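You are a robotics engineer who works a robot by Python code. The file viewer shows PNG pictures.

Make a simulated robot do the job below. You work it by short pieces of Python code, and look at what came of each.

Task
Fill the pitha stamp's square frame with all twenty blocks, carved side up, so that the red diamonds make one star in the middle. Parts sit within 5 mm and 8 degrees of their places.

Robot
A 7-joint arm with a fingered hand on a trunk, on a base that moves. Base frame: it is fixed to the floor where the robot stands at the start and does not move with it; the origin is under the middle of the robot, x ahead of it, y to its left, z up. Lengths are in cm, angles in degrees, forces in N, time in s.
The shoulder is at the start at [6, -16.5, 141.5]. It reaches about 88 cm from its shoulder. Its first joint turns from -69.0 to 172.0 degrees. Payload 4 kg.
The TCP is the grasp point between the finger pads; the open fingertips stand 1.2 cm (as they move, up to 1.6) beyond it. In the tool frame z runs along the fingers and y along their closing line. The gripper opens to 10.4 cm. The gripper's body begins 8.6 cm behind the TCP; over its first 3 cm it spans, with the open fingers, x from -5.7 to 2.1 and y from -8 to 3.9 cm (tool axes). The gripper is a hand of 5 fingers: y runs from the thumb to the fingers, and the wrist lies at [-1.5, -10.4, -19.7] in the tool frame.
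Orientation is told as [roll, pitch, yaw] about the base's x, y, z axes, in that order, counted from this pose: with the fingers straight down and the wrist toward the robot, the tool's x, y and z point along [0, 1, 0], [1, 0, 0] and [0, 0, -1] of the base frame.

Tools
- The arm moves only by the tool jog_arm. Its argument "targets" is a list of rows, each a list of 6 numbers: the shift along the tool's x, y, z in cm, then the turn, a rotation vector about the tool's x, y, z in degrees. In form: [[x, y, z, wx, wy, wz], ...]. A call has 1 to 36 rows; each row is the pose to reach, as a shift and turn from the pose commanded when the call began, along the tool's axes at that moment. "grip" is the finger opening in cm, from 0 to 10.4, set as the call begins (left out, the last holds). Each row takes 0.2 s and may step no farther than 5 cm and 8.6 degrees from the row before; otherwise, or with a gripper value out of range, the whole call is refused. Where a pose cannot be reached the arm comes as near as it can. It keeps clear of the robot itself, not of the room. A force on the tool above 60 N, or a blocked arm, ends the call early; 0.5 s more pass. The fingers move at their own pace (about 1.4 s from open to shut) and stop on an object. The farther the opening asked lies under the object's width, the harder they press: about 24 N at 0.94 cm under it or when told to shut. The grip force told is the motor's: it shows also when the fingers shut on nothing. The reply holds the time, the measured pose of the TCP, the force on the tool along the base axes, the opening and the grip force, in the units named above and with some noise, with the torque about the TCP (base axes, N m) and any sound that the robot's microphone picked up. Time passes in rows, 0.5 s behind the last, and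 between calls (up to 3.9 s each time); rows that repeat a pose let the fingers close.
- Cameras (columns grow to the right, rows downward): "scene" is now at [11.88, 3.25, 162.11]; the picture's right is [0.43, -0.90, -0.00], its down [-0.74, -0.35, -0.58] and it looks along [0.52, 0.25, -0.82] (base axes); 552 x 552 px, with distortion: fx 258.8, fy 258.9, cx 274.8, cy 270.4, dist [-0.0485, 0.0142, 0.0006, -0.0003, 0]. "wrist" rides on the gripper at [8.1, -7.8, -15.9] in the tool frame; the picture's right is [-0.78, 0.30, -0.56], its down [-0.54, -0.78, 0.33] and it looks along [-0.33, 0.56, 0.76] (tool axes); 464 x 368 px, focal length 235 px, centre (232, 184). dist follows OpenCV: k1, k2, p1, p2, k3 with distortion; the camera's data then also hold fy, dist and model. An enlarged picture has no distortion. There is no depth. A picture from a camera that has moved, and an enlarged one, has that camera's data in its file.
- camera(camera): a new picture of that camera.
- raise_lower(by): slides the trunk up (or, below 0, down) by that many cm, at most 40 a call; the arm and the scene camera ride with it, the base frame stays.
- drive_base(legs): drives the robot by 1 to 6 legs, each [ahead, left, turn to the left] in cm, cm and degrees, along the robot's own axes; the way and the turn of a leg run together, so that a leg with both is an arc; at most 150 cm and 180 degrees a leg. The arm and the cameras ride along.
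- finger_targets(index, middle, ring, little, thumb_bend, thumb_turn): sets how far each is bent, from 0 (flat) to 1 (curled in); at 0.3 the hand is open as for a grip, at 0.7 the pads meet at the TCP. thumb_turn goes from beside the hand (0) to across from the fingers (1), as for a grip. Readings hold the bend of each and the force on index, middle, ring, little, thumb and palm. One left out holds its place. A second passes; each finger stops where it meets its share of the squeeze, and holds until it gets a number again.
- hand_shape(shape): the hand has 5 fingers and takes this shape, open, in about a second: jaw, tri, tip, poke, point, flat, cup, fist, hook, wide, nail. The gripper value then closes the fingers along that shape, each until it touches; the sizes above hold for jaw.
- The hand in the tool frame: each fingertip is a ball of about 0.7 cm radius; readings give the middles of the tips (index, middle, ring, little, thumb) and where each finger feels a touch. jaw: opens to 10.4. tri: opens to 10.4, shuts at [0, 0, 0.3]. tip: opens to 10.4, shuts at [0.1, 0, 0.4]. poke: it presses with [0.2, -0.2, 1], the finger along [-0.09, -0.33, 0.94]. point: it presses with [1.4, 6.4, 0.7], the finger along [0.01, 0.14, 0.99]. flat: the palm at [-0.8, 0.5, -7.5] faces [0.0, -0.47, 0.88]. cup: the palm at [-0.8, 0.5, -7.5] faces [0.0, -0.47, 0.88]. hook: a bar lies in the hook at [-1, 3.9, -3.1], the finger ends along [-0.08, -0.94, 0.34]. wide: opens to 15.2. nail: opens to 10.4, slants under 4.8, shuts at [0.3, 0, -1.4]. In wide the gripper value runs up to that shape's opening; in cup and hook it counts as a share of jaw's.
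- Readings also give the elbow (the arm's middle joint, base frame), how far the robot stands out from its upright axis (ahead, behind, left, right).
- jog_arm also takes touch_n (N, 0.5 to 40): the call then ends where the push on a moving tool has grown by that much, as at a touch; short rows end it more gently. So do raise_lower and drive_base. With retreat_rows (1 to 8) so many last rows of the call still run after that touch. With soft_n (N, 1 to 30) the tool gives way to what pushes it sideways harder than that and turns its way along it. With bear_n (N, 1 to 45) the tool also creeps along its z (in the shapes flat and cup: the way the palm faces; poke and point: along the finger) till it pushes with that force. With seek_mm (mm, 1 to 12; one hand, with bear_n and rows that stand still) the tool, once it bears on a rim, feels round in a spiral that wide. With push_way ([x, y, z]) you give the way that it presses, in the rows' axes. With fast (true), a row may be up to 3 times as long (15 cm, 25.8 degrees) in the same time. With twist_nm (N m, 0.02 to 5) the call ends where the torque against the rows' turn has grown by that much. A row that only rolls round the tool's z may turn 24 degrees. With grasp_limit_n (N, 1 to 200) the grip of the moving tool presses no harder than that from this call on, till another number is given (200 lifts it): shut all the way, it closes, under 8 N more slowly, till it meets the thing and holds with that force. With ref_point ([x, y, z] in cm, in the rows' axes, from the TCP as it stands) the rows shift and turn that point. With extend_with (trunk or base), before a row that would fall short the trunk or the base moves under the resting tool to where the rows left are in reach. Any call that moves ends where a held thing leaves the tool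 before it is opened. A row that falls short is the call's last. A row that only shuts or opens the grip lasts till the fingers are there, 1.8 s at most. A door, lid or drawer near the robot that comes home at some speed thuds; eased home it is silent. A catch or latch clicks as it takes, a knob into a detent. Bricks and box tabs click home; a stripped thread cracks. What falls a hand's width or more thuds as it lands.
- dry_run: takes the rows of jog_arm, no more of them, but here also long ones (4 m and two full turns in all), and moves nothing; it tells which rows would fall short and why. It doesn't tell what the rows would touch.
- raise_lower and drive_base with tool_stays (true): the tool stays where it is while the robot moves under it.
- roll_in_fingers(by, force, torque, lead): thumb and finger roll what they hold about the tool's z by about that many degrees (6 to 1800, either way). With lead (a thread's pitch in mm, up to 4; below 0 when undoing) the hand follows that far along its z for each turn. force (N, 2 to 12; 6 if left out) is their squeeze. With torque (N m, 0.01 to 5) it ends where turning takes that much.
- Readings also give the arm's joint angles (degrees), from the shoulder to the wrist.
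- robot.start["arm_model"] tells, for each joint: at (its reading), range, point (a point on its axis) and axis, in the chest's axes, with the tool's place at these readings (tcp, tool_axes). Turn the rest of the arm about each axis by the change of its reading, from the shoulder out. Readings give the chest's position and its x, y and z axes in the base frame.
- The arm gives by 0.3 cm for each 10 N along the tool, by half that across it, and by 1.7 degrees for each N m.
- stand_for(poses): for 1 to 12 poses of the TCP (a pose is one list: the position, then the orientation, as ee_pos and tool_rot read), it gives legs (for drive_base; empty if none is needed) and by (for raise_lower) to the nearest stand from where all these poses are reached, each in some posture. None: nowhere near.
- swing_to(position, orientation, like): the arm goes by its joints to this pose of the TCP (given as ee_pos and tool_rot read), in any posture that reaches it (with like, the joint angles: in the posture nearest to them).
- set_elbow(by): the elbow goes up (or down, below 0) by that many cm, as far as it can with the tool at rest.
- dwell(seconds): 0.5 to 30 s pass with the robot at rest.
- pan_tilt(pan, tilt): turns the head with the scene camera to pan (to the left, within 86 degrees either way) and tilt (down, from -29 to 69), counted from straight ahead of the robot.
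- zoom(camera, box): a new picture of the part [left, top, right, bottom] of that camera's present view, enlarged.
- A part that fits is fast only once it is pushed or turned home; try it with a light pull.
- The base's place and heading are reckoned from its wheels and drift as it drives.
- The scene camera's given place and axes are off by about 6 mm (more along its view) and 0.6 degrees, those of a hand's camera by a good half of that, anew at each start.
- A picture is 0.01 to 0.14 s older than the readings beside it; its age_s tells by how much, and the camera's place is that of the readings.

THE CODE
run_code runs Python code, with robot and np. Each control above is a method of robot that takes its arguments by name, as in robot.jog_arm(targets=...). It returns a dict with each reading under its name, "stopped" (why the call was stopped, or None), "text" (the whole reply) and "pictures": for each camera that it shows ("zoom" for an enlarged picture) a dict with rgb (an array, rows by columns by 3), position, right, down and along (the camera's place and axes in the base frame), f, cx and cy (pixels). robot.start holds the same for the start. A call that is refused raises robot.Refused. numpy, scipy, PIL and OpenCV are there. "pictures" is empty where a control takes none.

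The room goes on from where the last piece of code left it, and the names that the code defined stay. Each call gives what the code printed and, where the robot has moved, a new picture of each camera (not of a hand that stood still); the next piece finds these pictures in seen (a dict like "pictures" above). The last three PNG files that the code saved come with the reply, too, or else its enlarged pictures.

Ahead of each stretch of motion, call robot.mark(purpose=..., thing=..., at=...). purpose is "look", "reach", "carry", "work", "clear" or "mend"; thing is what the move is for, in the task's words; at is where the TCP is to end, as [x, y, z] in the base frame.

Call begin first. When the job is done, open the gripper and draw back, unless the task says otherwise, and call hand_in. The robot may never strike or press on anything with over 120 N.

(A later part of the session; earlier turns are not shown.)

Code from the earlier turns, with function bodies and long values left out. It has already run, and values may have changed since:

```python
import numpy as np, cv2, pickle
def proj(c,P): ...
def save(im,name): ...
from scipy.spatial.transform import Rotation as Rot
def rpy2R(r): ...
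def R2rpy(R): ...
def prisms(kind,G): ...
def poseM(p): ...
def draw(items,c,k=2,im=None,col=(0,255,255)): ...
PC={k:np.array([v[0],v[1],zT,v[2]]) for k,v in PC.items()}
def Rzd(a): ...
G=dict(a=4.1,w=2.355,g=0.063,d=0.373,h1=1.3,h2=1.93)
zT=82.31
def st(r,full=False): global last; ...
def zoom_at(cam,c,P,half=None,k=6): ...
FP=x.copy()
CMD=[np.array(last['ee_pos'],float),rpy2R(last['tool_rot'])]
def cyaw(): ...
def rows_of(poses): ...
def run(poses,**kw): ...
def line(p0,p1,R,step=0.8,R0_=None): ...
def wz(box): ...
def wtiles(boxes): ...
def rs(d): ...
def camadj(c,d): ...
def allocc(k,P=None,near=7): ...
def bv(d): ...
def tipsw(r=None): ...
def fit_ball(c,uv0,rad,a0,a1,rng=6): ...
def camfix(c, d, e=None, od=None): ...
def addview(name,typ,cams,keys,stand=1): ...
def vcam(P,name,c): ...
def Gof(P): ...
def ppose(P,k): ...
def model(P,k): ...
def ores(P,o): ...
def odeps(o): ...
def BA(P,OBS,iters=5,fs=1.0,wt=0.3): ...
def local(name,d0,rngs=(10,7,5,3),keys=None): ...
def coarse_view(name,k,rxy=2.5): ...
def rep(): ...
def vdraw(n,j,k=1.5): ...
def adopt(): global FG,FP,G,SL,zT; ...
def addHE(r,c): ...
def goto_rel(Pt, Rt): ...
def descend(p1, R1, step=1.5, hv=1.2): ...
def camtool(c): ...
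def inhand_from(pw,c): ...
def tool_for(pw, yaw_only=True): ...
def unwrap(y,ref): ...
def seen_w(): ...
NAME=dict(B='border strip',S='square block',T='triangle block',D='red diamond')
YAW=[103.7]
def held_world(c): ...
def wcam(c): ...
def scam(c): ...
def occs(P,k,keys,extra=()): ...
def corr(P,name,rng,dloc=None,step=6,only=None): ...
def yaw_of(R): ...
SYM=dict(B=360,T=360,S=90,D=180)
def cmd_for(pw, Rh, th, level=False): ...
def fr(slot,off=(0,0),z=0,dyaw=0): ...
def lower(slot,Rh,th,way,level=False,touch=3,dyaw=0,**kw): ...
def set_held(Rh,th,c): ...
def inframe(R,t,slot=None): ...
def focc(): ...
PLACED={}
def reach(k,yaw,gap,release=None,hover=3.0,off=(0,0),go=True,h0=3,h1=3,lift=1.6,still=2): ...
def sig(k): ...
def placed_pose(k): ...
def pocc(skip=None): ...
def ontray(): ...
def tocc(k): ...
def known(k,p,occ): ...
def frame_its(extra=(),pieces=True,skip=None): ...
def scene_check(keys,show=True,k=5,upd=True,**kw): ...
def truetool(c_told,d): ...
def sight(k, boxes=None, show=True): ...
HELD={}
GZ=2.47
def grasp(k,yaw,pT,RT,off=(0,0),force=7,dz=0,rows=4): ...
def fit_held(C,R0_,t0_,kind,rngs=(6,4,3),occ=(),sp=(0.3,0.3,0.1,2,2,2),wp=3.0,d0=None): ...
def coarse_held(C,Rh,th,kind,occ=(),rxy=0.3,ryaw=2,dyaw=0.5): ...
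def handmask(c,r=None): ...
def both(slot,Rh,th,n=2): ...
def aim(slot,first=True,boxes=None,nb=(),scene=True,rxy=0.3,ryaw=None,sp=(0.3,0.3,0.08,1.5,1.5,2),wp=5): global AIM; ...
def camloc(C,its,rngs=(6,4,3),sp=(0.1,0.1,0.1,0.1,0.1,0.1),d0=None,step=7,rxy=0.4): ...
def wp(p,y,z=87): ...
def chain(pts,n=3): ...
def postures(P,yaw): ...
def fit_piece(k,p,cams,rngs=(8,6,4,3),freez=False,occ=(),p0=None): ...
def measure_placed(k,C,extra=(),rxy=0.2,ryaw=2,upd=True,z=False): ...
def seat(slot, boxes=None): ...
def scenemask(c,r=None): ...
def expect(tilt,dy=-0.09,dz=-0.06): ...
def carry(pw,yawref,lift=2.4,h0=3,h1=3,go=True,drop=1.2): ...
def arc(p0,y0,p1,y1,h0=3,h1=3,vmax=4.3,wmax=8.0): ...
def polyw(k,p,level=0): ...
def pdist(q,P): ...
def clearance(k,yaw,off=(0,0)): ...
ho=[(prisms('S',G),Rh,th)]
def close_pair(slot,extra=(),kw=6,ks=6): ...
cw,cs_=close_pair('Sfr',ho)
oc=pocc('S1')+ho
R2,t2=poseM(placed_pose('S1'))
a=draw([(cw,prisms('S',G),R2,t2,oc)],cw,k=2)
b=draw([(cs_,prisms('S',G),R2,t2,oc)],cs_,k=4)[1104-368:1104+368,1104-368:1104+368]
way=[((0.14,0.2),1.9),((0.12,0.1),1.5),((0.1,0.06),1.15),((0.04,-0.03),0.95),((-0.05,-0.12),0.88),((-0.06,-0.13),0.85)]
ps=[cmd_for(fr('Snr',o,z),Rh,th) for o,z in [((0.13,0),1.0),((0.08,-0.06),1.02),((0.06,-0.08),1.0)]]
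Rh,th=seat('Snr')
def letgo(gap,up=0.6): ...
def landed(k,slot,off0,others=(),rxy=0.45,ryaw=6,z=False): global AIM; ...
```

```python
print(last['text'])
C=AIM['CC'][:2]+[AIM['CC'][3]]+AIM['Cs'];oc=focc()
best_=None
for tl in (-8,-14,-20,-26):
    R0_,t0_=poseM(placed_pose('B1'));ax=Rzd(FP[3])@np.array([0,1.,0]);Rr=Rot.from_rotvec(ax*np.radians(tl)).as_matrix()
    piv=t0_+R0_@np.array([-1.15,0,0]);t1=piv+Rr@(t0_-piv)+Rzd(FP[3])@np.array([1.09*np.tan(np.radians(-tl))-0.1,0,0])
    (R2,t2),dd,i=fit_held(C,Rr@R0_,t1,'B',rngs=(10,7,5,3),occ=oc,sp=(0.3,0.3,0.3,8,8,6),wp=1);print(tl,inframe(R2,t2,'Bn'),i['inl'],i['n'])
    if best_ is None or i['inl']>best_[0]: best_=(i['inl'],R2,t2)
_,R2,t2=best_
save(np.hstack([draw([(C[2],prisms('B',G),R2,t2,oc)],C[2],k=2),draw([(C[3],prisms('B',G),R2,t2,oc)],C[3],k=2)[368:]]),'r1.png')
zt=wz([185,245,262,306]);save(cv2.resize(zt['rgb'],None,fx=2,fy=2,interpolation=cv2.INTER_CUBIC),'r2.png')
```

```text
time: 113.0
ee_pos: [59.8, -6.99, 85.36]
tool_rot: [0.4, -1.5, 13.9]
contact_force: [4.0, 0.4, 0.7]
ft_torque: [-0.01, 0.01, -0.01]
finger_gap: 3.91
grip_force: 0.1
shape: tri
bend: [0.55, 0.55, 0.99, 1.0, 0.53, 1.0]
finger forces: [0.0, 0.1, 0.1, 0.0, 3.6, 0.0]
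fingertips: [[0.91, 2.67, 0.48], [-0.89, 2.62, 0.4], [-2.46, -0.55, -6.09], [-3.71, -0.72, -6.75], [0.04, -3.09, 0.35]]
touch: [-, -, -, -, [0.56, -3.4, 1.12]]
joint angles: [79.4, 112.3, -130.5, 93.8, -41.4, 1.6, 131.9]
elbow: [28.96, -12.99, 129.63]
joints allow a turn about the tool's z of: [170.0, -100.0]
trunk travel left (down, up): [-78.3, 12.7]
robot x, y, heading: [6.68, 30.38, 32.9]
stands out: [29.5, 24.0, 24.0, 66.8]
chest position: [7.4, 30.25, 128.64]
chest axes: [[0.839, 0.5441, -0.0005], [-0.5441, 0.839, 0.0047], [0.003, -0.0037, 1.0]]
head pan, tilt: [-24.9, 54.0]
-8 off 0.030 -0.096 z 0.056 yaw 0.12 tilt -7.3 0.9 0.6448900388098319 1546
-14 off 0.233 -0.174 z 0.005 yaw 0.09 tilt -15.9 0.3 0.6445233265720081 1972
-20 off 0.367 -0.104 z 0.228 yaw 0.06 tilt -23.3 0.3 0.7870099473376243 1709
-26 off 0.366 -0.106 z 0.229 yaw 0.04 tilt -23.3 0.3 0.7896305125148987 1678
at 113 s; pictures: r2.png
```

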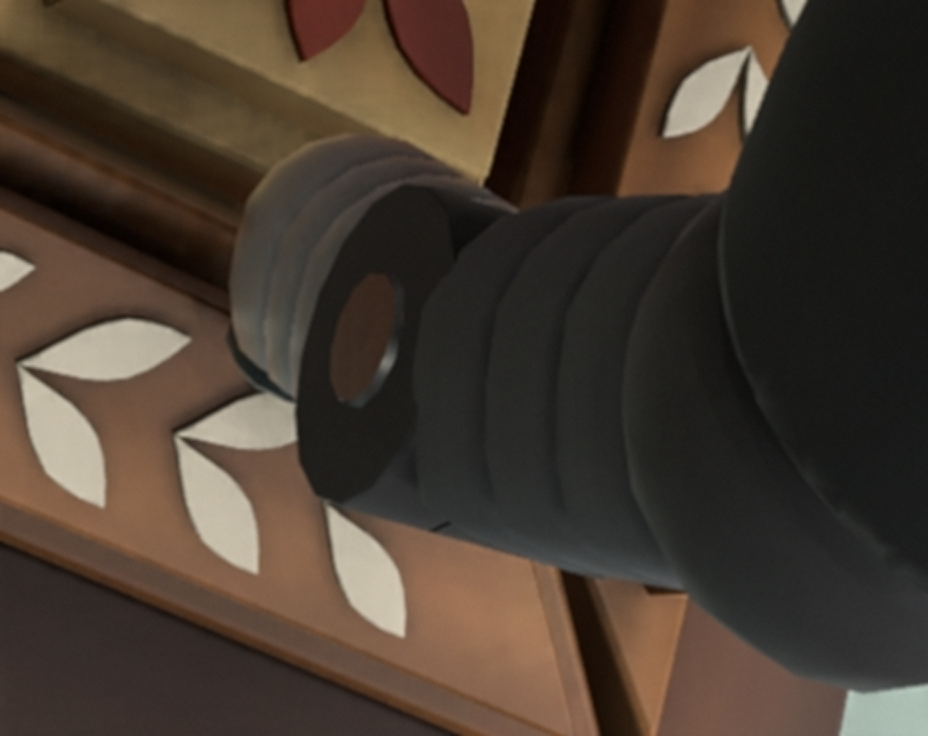

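```python
Rf=Rzd(FP[3]);p0=CMD[0].copy()
ps=[(p0+Rf@np.array(d),CMD[1]) for d in [(0.15,0,-0.05),(0.3,0,-0.17),(0.45,0,-0.33),(0.6,0,-0.48),(0.8,0,-0.5),(1.0,0,-0.3)]]
robot.mark(purpose='mend',thing='border strip',at=ps[-1][0].tolist());run(ps,touch_n=5);print(last.get('touch'))
def look_all(skip=()):
    W=seen_w();addHE(last,W)
    v=wtiles([[165,185,295,288],[130,130,330,289],[40,20,270,202],[0,150,230,332],[150,186,380,368]])
    keep=dict(PLACED);oc=[(prisms(k[0],G),)+poseM(placed_pose(k)) for k in skip]
    for k in skip: PLACED.pop(k)
    CC,d,i=camloc([wcam(c) for c in v],frame_its(oc),rngs=(5,4,3))
    c0=scenemask(zoom_at('scene',robot.camera(camera='scene')['pictures']['scene'],FP[:3]+[0,0,1],k=6))
    Cs,ds,is_=camloc([scam(c0)],frame_its(oc,pieces=False),rngs=(4,3),sp=(0.05,)*6,step=4)
    PLACED.update(keep);Wt=camadj(W,d);p,R=camtool(Wt);print('corr',d.round(2),ds.round(2),'true-cmd',(p-CMD[0]).round(2),'inl %.2f %.2f'%(i['inl'],is_['inl']))
    AIM.update(CC=CC,Cs=Cs,raw=v,d=d,W=W,Wt=Wt);return p,R
def tiltfit(k,C,tls=(0,-8,-16,-24),axis=1):
    out=[];oc=focc()+pocc(k)
    for tl in tls:
        R0_,t0_=poseM(placed_pose(k));ax=R0_[:,axis];Rr=Rot.from_rotvec(ax*np.radians(tl)).as_matrix()
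        t1=t0_+[0,0,1.15*abs(np.sin(np.radians(tl)))]
        Rh1,th1,s=coarse_held(C,Rr@R0_,t1,k[0],focc(),rxy=0.45,ryaw=1,dyaw=0.5)
        (R2,t2),dd,i=fit_held(C,Rh1,th1,k[0],rngs=(7,5,3),occ=focc(),sp=(0.3,0.3,0.3,8,8,6),wp=1);print(tl,inframe(R2,t2,PLACED[k]['slot']),'%.2f'%i['inl'],i['n'],'%.1f'%s);out.append((i['inl'],R2,t2))
    return max(out,key=lambda o:o[0])[1:]
pT,RT=look_all(['B1','S2'])
C=AIM['CC'][:2]+[AIM['CC'][3]]+AIM['Cs'];R2,t2=tiltfit('B1',C)
save(draw([(C[2],prisms('B',G),R2,t2,focc())],C[2],k=2),'r1.png');save(draw([(C[3],prisms('B',G),R2,t2,focc())],C[3],k=2),'r2.png')
```

```text
t114.7 stop: None pos [60.48, -6.75, 84.94] rot [0.5, -1.3, 13.7] F [0.0, 0.0, -0.4] gap 3.91 grip 0.0 ff [0.0, 0.0, 0.0, 0.0, 0.1, 0.0]
None
corr [-0.04  0.09  0.04 -0.    0.07  0.04] [ 0.04 -0.01 -0.04 -0.01  0.    0.  ] true-cmd [-0.05  0.1  -0.11] inl 0.84 0.94
0 off 0.123 0.134 z -0.028 yaw -0.97 tilt 1.1 0.7 0.77 1761 6.5
-8 off 0.123 0.134 z -0.029 yaw -0.97 tilt 1.1 0.6 0.77 1761 5.5
-16 off 0.277 0.227 z 0.445 yaw -0.86 tilt -7.1 1.8 0.58 1746 4.5
-24 off 0.444 0.346 z 0.206 yaw -0.08 tilt -24.4 -1.3 0.47 1569 4.1
at 115 s; pictures: scene, wrist, r1.png, r2.png
```

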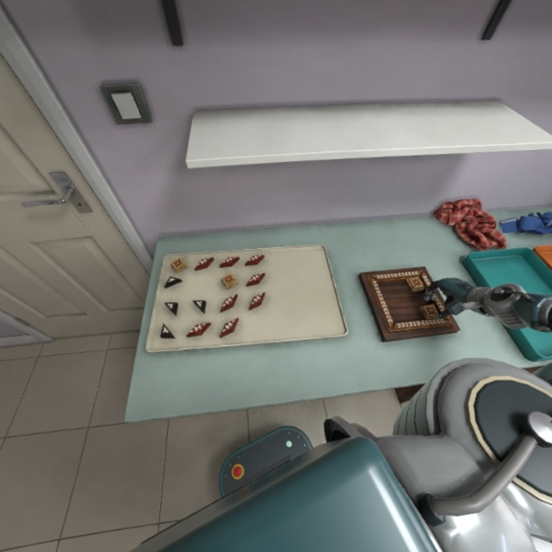

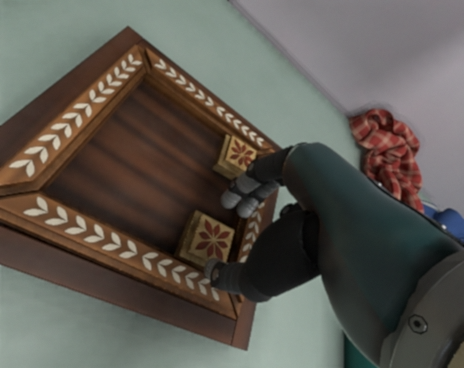

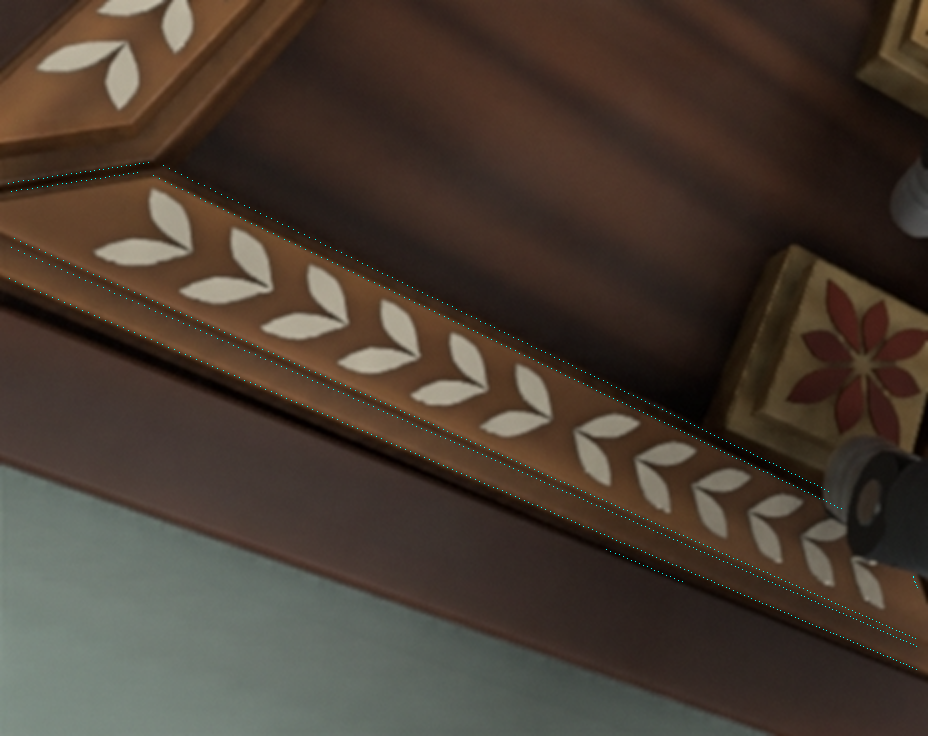

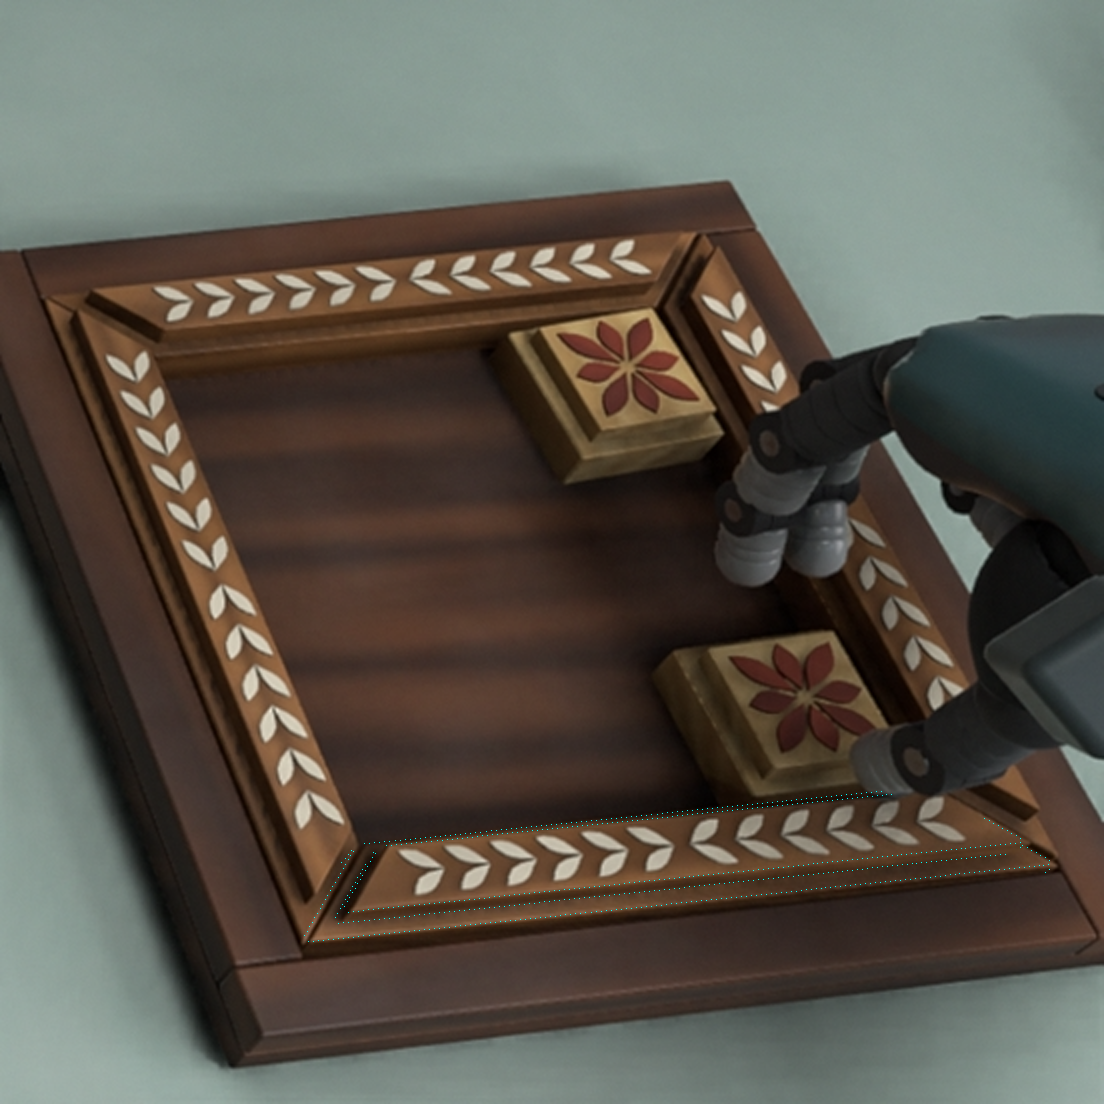

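```python
PLACED['B1']['off']=np.array([0.12,0.1,-0.97])
C=AIM['CC']+AIM['Cs']
for k in ['B1','B3','B4','B2']: measure_placed(k,C,rxy=0.1,ryaw=0.5)
for k in ['S2','S1']: measure_placed(k,C,rxy=0.25,ryaw=3)
TIPZ=1.12
def over(k,pT,h=0.25,off=(0,0),rise=0.3,grip=0.3,yaw=None,purpose='work'):
    # shut fingertips h above block k's top
    P=placed_pose(k)[:3]+[0,0,G['h2']+TIPZ+h]+Rzd(FP[3])@np.r_[off,0];p1=CMD[0]+P-pT;y0=unwrap(cyaw(),YAW[0]);y1=y0 if yaw is None else yaw
    ps=arc(CMD[0],y0,p1,y1,rise*2,rise*2+1,vmax=2.5);robot.mark(purpose=purpose,thing=NAME[k[0]],at=P.tolist());r=run(ps,grip=grip);YAW[0]=y1;return P
def drag(k,P,d,n=4,force=2,purpose='work'):
    p0=CMD[0].copy();D=Rzd(FP[3])@np.r_[d,0]
    ps=[(p0,CMD[1])]*3+[(p0+D*(i+1)/n,CMD[1]) for i in range(n)]
    robot.mark(purpose=purpose,thing=NAME[k[0]],at=(P+D).tolist());z0=last['ee_pos'][2];r=run(ps,bear_n=force);print(r.get('touch'),[l for l in r['text'].split('\n') if ':' not in l or 'bear' in l or 'crept' in l])
    CMD[0][2]=p0[2]+r['ee_pos'][2]-z0;return r
YAW[0]=14
P=over('S2',pT,rise=0.6);print(last['fingertips'])
```

```text
B1 Bn off 0.152 0.116 z 0.000 yaw -0.84 score 6.4 n 1487 inl 0.77
B3 Br off 0.113 -0.030 z 0.000 yaw 0.01 score 5.0 n 411 inl 0.79
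B4 Bl off 0.165 0.037 z 0.000 yaw 0.09 score 7.4 n 856 inl 0.78
B2 Bf off 0.042 0.030 z 0.000 yaw 0.10 score 7.1 n 667 inl 0.85
S2 Snr off 0.238 0.199 z 0.000 yaw 1.61 score 6.5 n 787 inl 0.59
S1 Sfr off -0.040 0.228 z 0.000 yaw 4.32 score 7.0 n 299 inl 0.77
t115.8 stop: None pos [59.43, -6.44, 84.62] rot [0.0, -0.3, 13.8] F [0.1, -0.1, 1.0] gap 0.91 grip 0.0 ff [0.0, 0.0, 0.1, 0.0, 0.0, 0.1]
[[0.93, 0.98, 0.4], [-0.94, 0.93, 0.4], [-2.45, -0.8, -5.47], [-3.63, -0.78, -6.19], [-0.01, -1.57, 0.32]]
at 116 s; pictures: scene, wrist
```

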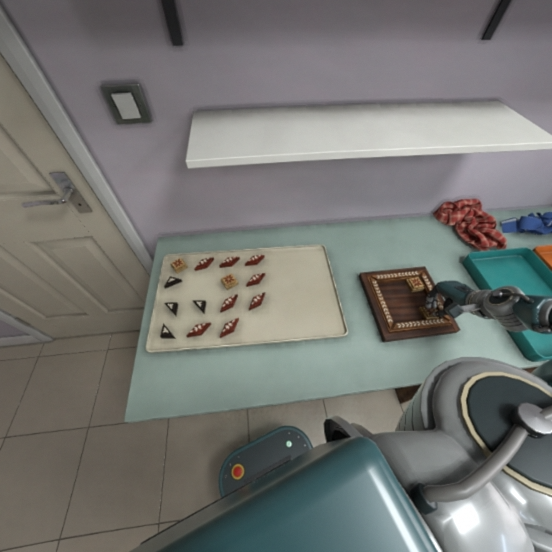

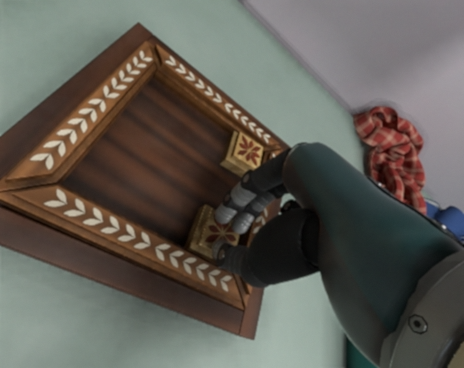

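```python
p1=CMD[0]+Rf@np.array([0.3,0,0]);robot.mark(purpose='work',thing='square block',at=(P+Rf@np.array([0.3,0,0])).tolist())
run([(p1,CMD[1])],grip=0.15,grasp_limit_n=7);print(last['fingertips'])
drag('S2',P,(-0.65,-0.55));print(last['text'])
pT,RT=look_all(['S2','B1']);C=AIM['CC']+AIM['Cs']
PLACED['S2']['off']=np.array([-0.05,-0.05,0]);measure_placed('S2',C,rxy=0.35,ryaw=3);measure_placed('B1',C,rxy=0.2,ryaw=1)
save(np.hstack([draw([(c,)+it for it in frame_its()],c,k=1.5) for c in (C[0],C[3])]),'r1.png')
```

```text
t116.5 stop: None pos [59.62, -6.49, 84.8] rot [0.0, -0.2, 13.8] F [0.0, -1.0, 0.4] gap 0.0 grip 7.6 ff [0.0, 0.0, 0.0, 0.0, 0.1, 0.1]
[[0.99, 0.32, 0.38], [-0.9, 0.27, 0.38], [-2.45, -0.8, -5.47], [-3.63, -0.78, -6.19], [0.03, -0.74, 0.33]]
t118.2 stop: None pos [59.36, -7.0, 84.55] rot [0.1, -0.3, 13.9] F [1.0, 1.0, 1.3] gap 0.0 grip 7.2 ff [0.0, 0.1, 0.0, 0.0, 0.0, 0.0]
None []
time: 118.2
ee_pos: [59.36, -7.0, 84.55]
tool_rot: [0.1, -0.3, 13.9]
contact_force: [1.0, 1.0, 1.3]
ft_torque: [0.02, -0.01, -0.01]
finger_gap: 0.0
grip_force: 7.2
shape: tri
bend: [0.7, 0.71, 1.0, 1.0, 0.7, 1.0]
finger forces: [0.0, 0.1, 0.0, 0.0, 0.0, 0.0]
fingertips: [[0.93, 0.27, 0.46], [-0.77, 0.25, 0.37], [-2.53, -0.58, -6.58], [-3.65, -0.59, -7.01], [-0.02, -0.49, 0.23]]
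joint angles: [79.0, 111.3, -131.4, 93.2, -40.0, 1.3, 131.0]
elbow: [29.48, -12.84, 129.71]
joints allow a turn about the tool's z of: [170.0, -100.0]
trunk travel left (down, up): [-78.3, 12.7]
robot x, y, heading: [6.68, 30.38, 32.9]
stands out: [27.5, 24.0, 24.0, 66.7]
chest position: [7.36, 30.28, 128.78]
chest axes: [[0.839, 0.5441, 0.0002], [-0.5441, 0.839, 0.0041], [0.002, -0.0036, 1.0]]
head pan, tilt: [-24.9, 54.0]
corr [-0.08  0.11  0.04 -0.01  0.01  0.  ] [ 0.04 -0.02 -0.05 -0.01  0.    0.  ] true-cmd [0.02 0.29 0.1 ] inl 0.88 0.94
S2 Snr off 0.208 0.218 z 0.000 yaw 1.64 score 5.6 n 704 inl 0.76
B1 Bn off 0.143 -0.032 z 0.000 yaw -0.80 score 6.2 n 1925 inl 0.86
at 118 s; pictures: scene, wrist, r1.png
```

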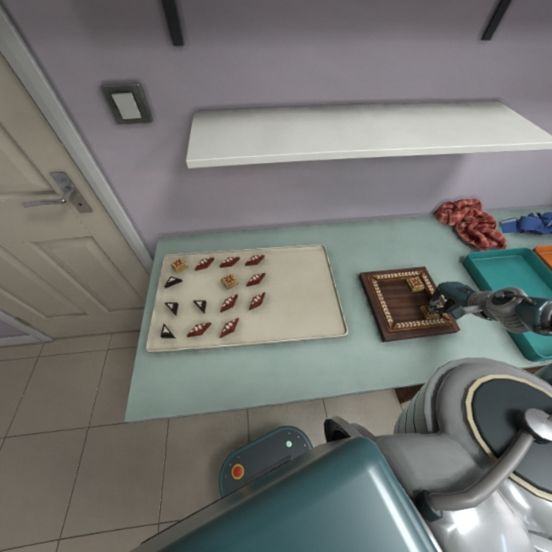

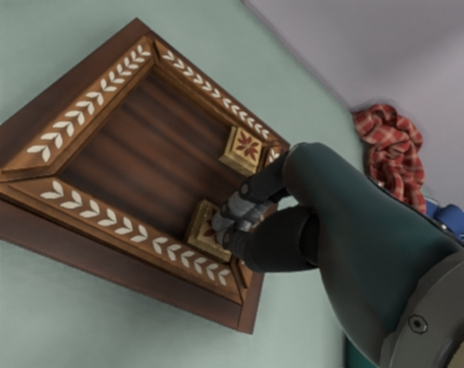

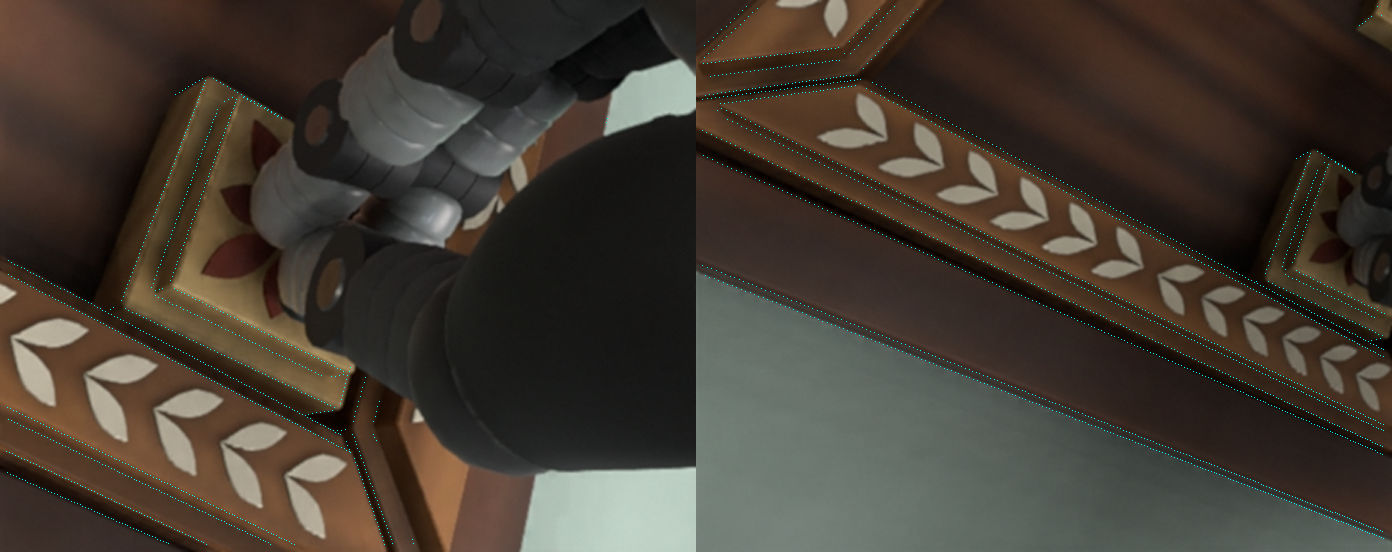

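```python
print(pT,pT[2]-FP[2]-G['h2'])
def press(k,P,depth=0.6,touch=3,purpose='work'):
    p0=CMD[0].copy();Rk=CMD[1];n=max(2,int(depth/0.12));z0=last['ee_pos'][2]
    robot.mark(purpose=purpose,thing=NAME[k[0]],at=[float(P[0]),float(P[1]),float(P[2]-depth/2)])
    r=run([(p0-[0,0,depth*(i+1)/n],Rk) for i in range(n)],touch_n=touch);print(r.get('touch'))
    if r['stopped']: CMD[0]=np.r_[p0[:2],p0[2]+r['ee_pos'][2]-z0-0.05];CMD[1]=Rk
    return r
press('S2',pT,0.6,3)
```

```text
[59.36 -6.93 84.57] 1.3244884826159042
t119.2 stop: stopped in row 2: the force on the tool changed by as much as was asked; the commanded pose now lies on the row's line, as far along as the tool got pos [59.41, -7.09, 84.55] rot [0.0, -0.2, 13.9] F [0.2, -0.2, -0.1] gap 0.0 grip 7.0 ff [0.0, 0.0, 0.1, 0.1, 0.1, 0.1]
None
at 119 s; pictures: scene, wrist
```

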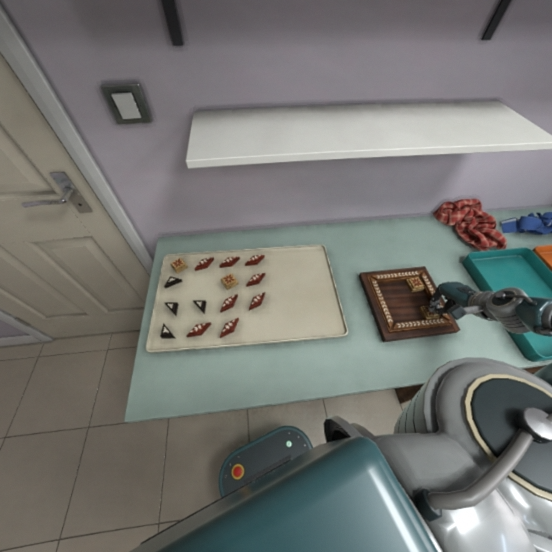

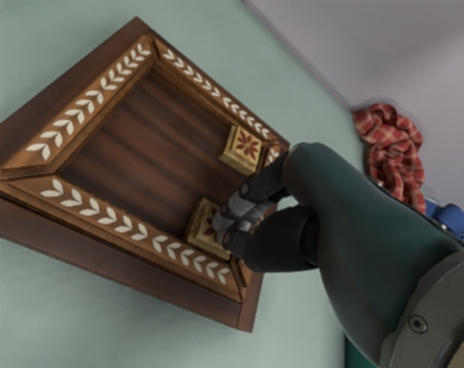

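```python
def fw(q): return FP[:3]+Rzd(FP[3])@np.array(q,float)
def wf(P): return Rzd(FP[3]).T@(np.array(P)-FP[:3])
pT,RT=look_all(['S2']);print(wf(pT),R2rpy(RT),R2rpy(CMD[1]))
dlt=CMD[0]-pT;Rk=CMD[1];q0_=wf(pT)
qs=[q0_+[0.05,0.05,0.35],q0_+[0.6,0.7,0.6],[-3.3,-3.1,3.95],[-2.3,-1.95,3.75],[-2.04,-1.63,3.1],[-2.04,-1.63,2.3],[-2.04,-1.63,1.7]]
robot.mark(purpose='reach',thing='square block',at=fw(qs[-1]).tolist());run([(fw(q)+dlt,Rk) for q in qs])
if not last['stopped']:
    a=np.array(qs[-1]);b=np.array([-2.9,-2.6,1.7])
    robot.mark(purpose='work',thing='square block',at=fw(b).tolist());run([(fw(a+(b-a)*s)+dlt,Rk) for s in (0.25,0.45,0.65,0.83,1)],touch_n=3.5);print(last.get('touch'))
pT,RT=look_all(['S2','B1']);C=AIM['CC']+AIM['Cs'];print(wf(pT))
PLACED['S2']['off']=np.array([-0.05,-0.05,0]);measure_placed('S2',C,rxy=0.35,ryaw=3);measure_placed('B1',C,rxy=0.2,ryaw=1)
save(np.hstack([draw([(c,)+it for it in frame_its()],c,k=1.5)[:552] for c in (C[1],C[4])]),'r1.png');save(draw([(C[-1],)+it for it in frame_its()],C[-1]),'r2.png')
```

```text
corr [-0.11  0.1  -0.02  0.02  0.01 -0.  ] [ 0.04 -0.02 -0.05 -0.01  0.    0.  ] true-cmd [-0.06  0.21  0.16] inl 0.89 0.94
[-5.16 -5.31  3.35] [ 0.04 -0.21 13.87] [ 0.    0.   13.69]
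t121.0 stop: None pos [61.42, -2.67, 82.83] rot [0.0, -0.2, 13.8] F [0.2, -0.1, -0.1] gap 0.0 grip 7.2 ff [0.0, 0.0, 0.1, 0.1, 0.0, 0.1]
t122.8 stop: stopped in row 5: the force on the tool changed by as much as was asked; the commanded pose now lies on the row's line, as far along as the tool got pos [60.95, -3.67, 82.9] rot [0.0, -0.3, 13.9] F [1.3, 2.1, 1.2] gap 0.0 grip 6.0 ff [0.0, 2.5, 0.0, 0.0, 0.0, 0.0]
[None, [-0.88, -0.4, 0.25], None, None, None]
corr [-0.06 -0.02  0.14 -0.01 -0.   -0.02] [ 0.07 -0.04 -0.09 -0.01  0.   -0.  ] true-cmd [-0.02  0.07  0.01] inl 0.83 0.86
[-2.68 -2.46  1.68]
S2 Snr off -0.149 -0.022 z 0.000 yaw 0.48 score 5.8 n 264 inl 0.69
B1 Bn off -0.054 -0.050 z 0.000 yaw -0.05 score 7.2 n 1500 inl 0.74
at 123 s; pictures: scene, wrist, r1.png, r2.png
```

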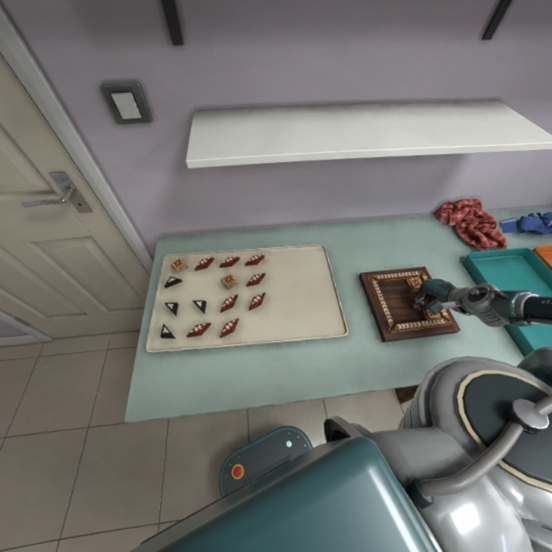

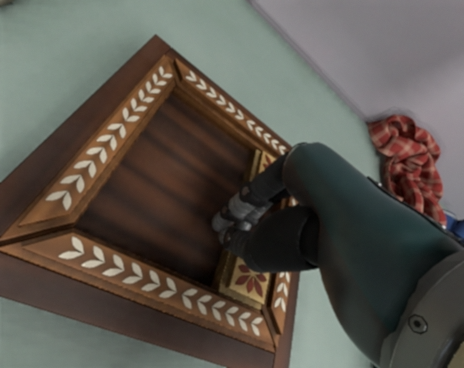

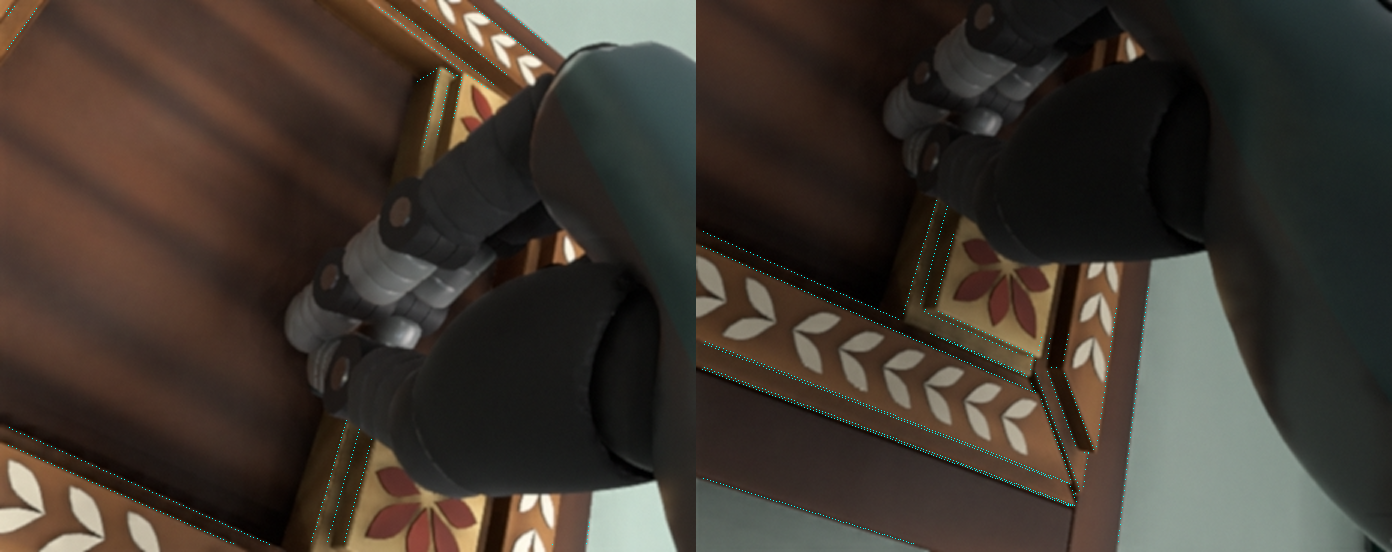

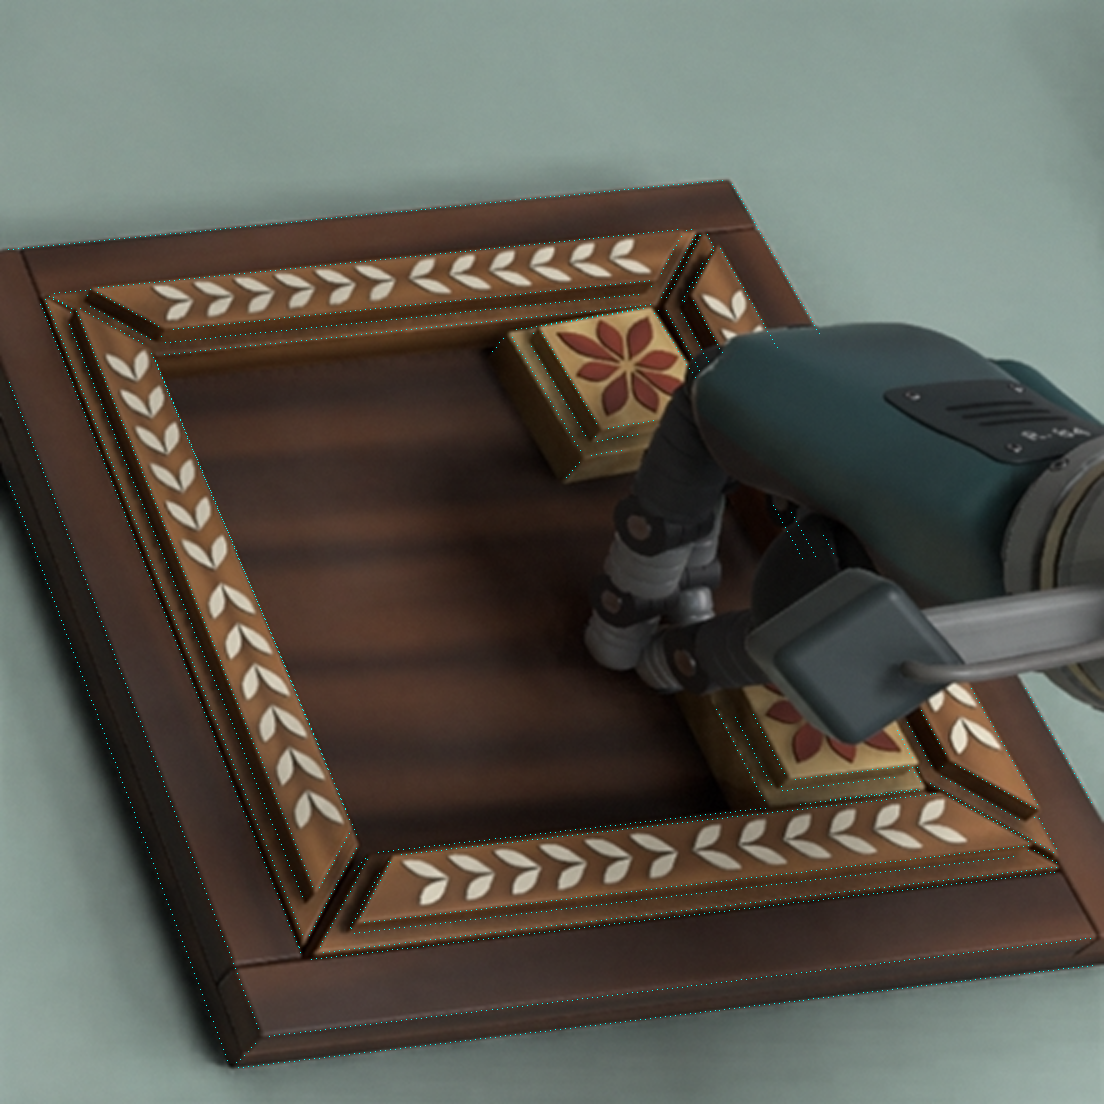

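```python
dlt=CMD[0]-pT;Rk=CMD[1]
qs=[[-2.3,-2.0,1.75],[-1.0,-1.2,1.9],[1.2,-0.7,1.95],[3.1,-0.6,1.85],[4.0,-0.7,1.75]]
robot.mark(purpose='reach',thing='square block',at=fw(qs[-1]).tolist());run([(fw(q)+dlt,Rk) for q in qs])
if not last['stopped']:
    a=np.array(qs[-1]);b=np.array([4.75,-1.95,1.72])
    robot.mark(purpose='work',thing='square block',at=fw(b).tolist());run([(fw(a+(b-a)*s)+dlt,Rk) for s in (0.3,0.5,0.65,0.78,0.9,1)],touch_n=3.5);print(last.get('touch'))
pT,RT=look_all(['S1','S2']);C=AIM['CC']+AIM['Cs'];print(wf(pT))
PLACED['S1']['off']=np.array([0.05,-0.05,0]);measure_placed('S1',C,rxy=0.35,ryaw=4);measure_placed('S2',C,rxy=0.3,ryaw=3)
save(np.hstack([draw([(c,)+it for it in frame_its()],c,k=1.5)[:552] for c in (C[1],C[4])]),'r1.png');save(draw([(C[-1],)+it for it in frame_its()],C[-1]),'r2.png')
```

```text
t124.9 stop: None pos [66.89, -0.18, 83.12] rot [0.2, -0.1, 13.6] F [-0.3, 0.8, -0.5] gap 0.0 grip 7.0 ff [0.1, 0.0, 0.1, 0.0, 0.1, 0.1]
t127.0 stop: stopped in row 6: the force on the tool changed by as much as was asked; the commanded pose now lies on the row's line, as far along as the tool got pos [67.81, -0.97, 82.89] rot [0.4, -0.1, 13.8] F [-0.7, 3.1, -0.2] gap 0.0 grip 6.6 ff [0.0, 4.3, 0.0, 0.0, 0.1, 0.0]
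[None, [-1.11, -0.08, 0.33], None, None, None]
corr [-0.04  0.15  0.03 -0.02 -0.01  0.02] [ 0.06 -0.02 -0.05 -0.01  0.    0.  ] true-cmd [ 0.08 -0.01  0.05] inl 0.80 0.86
[ 4.72 -1.74  1.71]
S1 not seen
S2 Snr off -0.032 0.000 z 0.000 yaw 2.52 score 7.8 n 235 inl 0.71
at 129 s; pictures: scene, wrist, r1.png, r2.png
```

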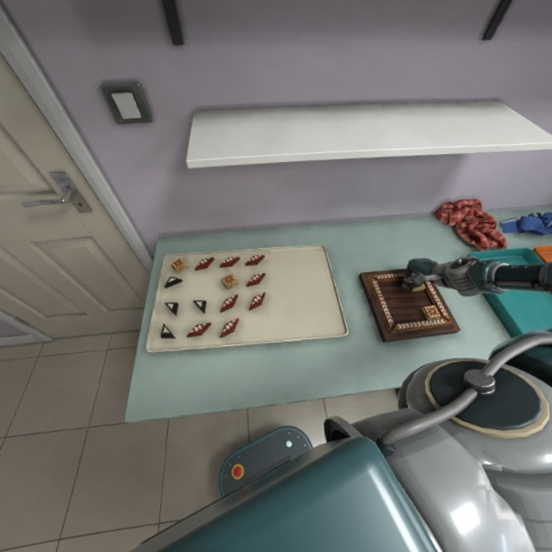

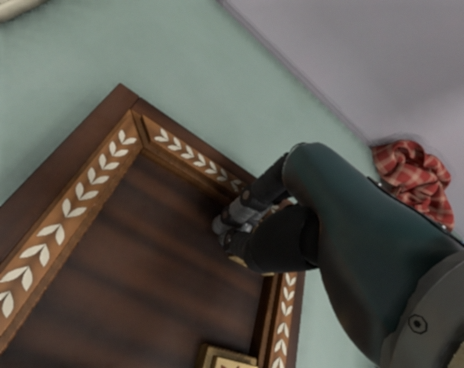

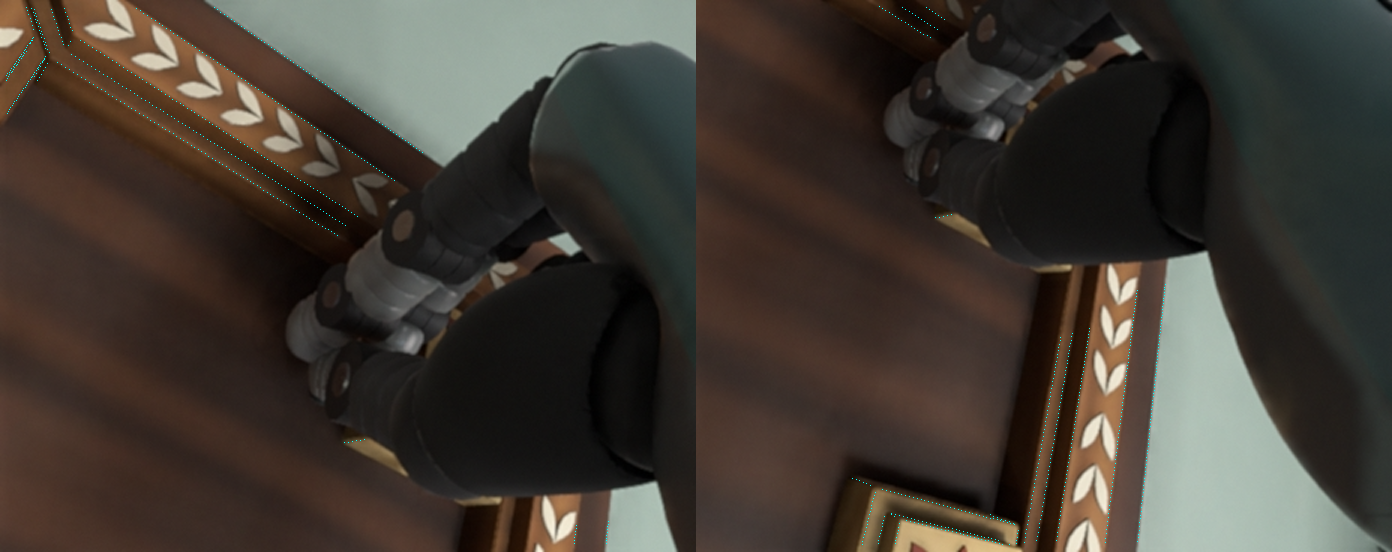

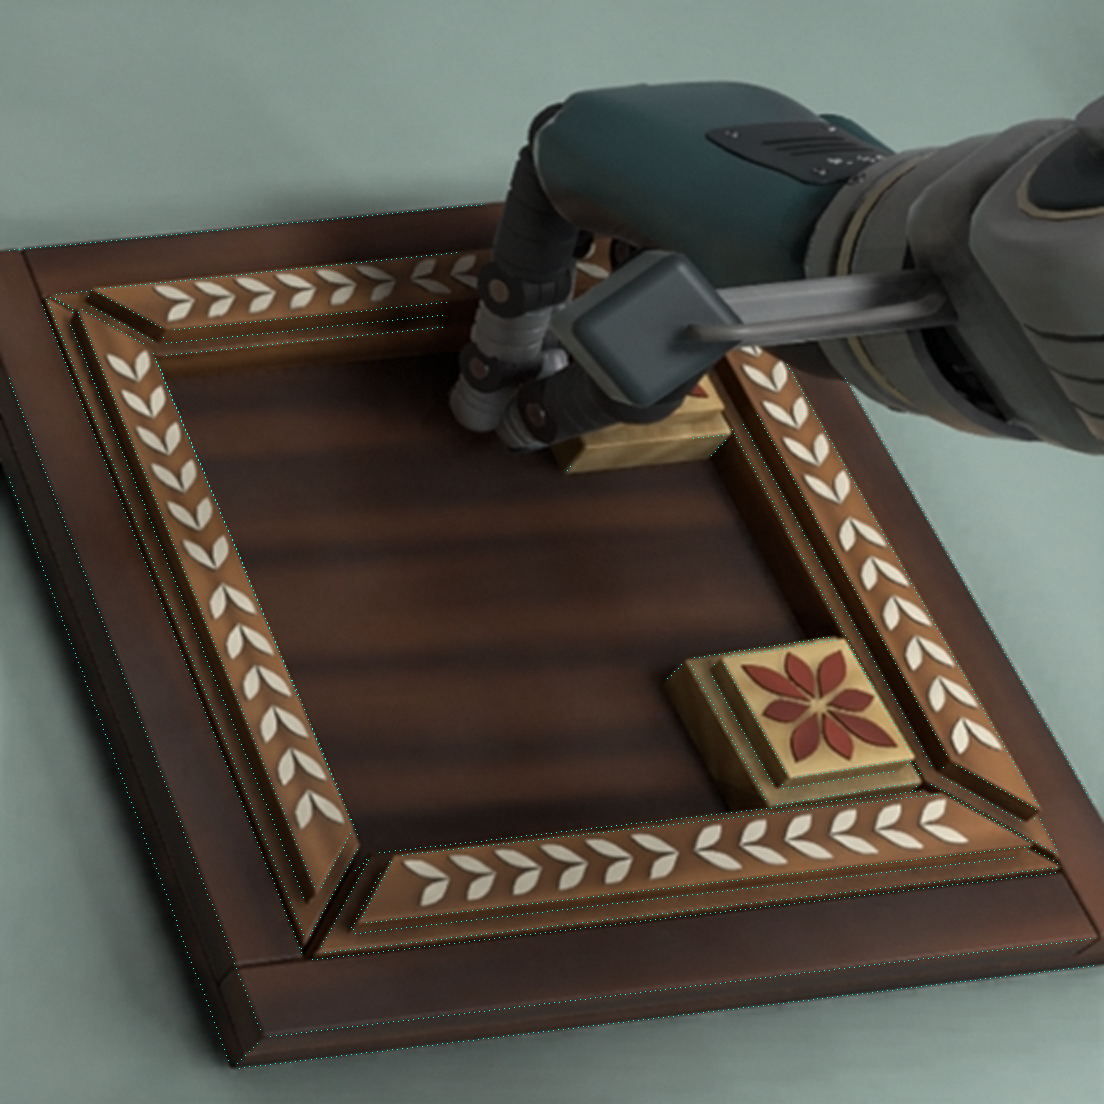

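```python
def reach(k,yaw,gap,release=None,hover=3.0,off=(0,0),go=True,h0=3,h1=3,lift=1.6,still=2,back=None,thing=None):
    p0=CMD[0].copy();y0=unwrap(cyaw(),YAW[0]);R1=rpy2R([0,0,yaw])
    p1=np.r_[PC[k][:2],zT+GZ+hover]+R1@np.r_[off,0]
    pre=[(p0,CMD[1])]*still
    if back is not None: p0=p0+Rzd(FP[3])@np.array(back,float);pre+=[(p0,CMD[1])]
    pre+=line(p0,p0+[0,0,lift],rpy2R([0,0,y0]),0.9,CMD[1]);n=len(pre)
    ps=pre+arc(p0+[0,0,lift],y0,p1,yaw,h0,h1)
    r=robot.dry_run(targets=rows_of(ps));print(len(ps),'rows',r['text'].split('\n')[0],p1,yaw)
    if go and 'every row' in r['text']:
        robot.mark(purpose='clear',thing=thing or NAME[HELD['k'][0]],at=ps[n-1][0].tolist())
        r=run(ps[:n],**({'grip':release} if release else {}))
        if r['stopped']: return False
        robot.mark(purpose='reach',thing=NAME[k[0]],at=p1.tolist());r=run(ps[n:],grip=gap);YAW[0]=yaw
        print('q',last['joint angles'],'elbow',last['elbow']);HELD.clear();return not r['stopped']
    return False
def sym_to(pw,yawref):
    m=SYM[HELD['k'][0]];pw=pw.copy();y=R2rpy(tool_for(pw)[1])[2];pw[3]+=m*np.round(unwrap(yawref-y,0)/m);return pw
reach('S3',PC['S3'][3],4.4,still=0,back=(-0.1,0.4,0.1),lift=2.6,thing='square block')
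scene_check(['S1','S2','B1','B3'],upd=False,rxy=0.3,ryaw=3)
pT,RT,v,d=sight('S3');clearance('S3',PC['S3'][3])
```

```text
24 rows every row is in reach [61.98 54.38 86.04] 43.48991851710084
t133.1 stop: None pos [67.66, -0.82, 85.66] rot [-0.2, 0.0, 13.6] F [0.4, -0.8, -0.6] gap 0.0 grip 6.5 ff [0.1, 0.0, 0.0, 0.0, 0.0, 0.1]
t137.7 stop: None pos [62.25, 54.46, 85.93] rot [-0.1, 0.1, 43.1] F [-0.4, -0.6, -0.9] gap 4.26 grip 0.0 ff [0.0, 0.0, 0.0, 0.1, 0.0, 0.0]
q [34.7, 32.1, -49.1, 92.0, 25.3, -62.6, 35.4] elbow [45.37, 16.05, 105.22]
scene corr [-0.   -0.01  0.   -0.   -0.    0.  ] inl 0.85
S1 Sfr off 0.060 -0.107 z 0.000 yaw -0.05 score 7.5 n 115 inl 0.86
S2 Snr off -0.079 -0.013 z 0.000 yaw 2.44 score 7.9 n 125 inl 0.92
B1 Bn off -0.007 -0.024 z 0.000 yaw -0.76 score 4.1 n 206 inl 0.68
B3 Br off 0.073 -0.046 z 0.000 yaw -0.03 score 7.8 n 270 inl 0.84
corr [ 0.02  0.04 -0.04  0.    0.    0.01] inl 0.79 S3 [62.01 54.41 80.57 43.31] moved [ 0.02  0.03  0.   -0.18] n 295 inl 0.86 true-cmd [ 0.29 -0.   -0.09] [-0.11  0.21 -0.3 ]
tip clearance {0: (4.2, 'D2'), 1: (3.34, 'D2'), 4: (2.65, 'D6')}
at 138 s; pictures: scene, wrist, sc.png, r1.png
```

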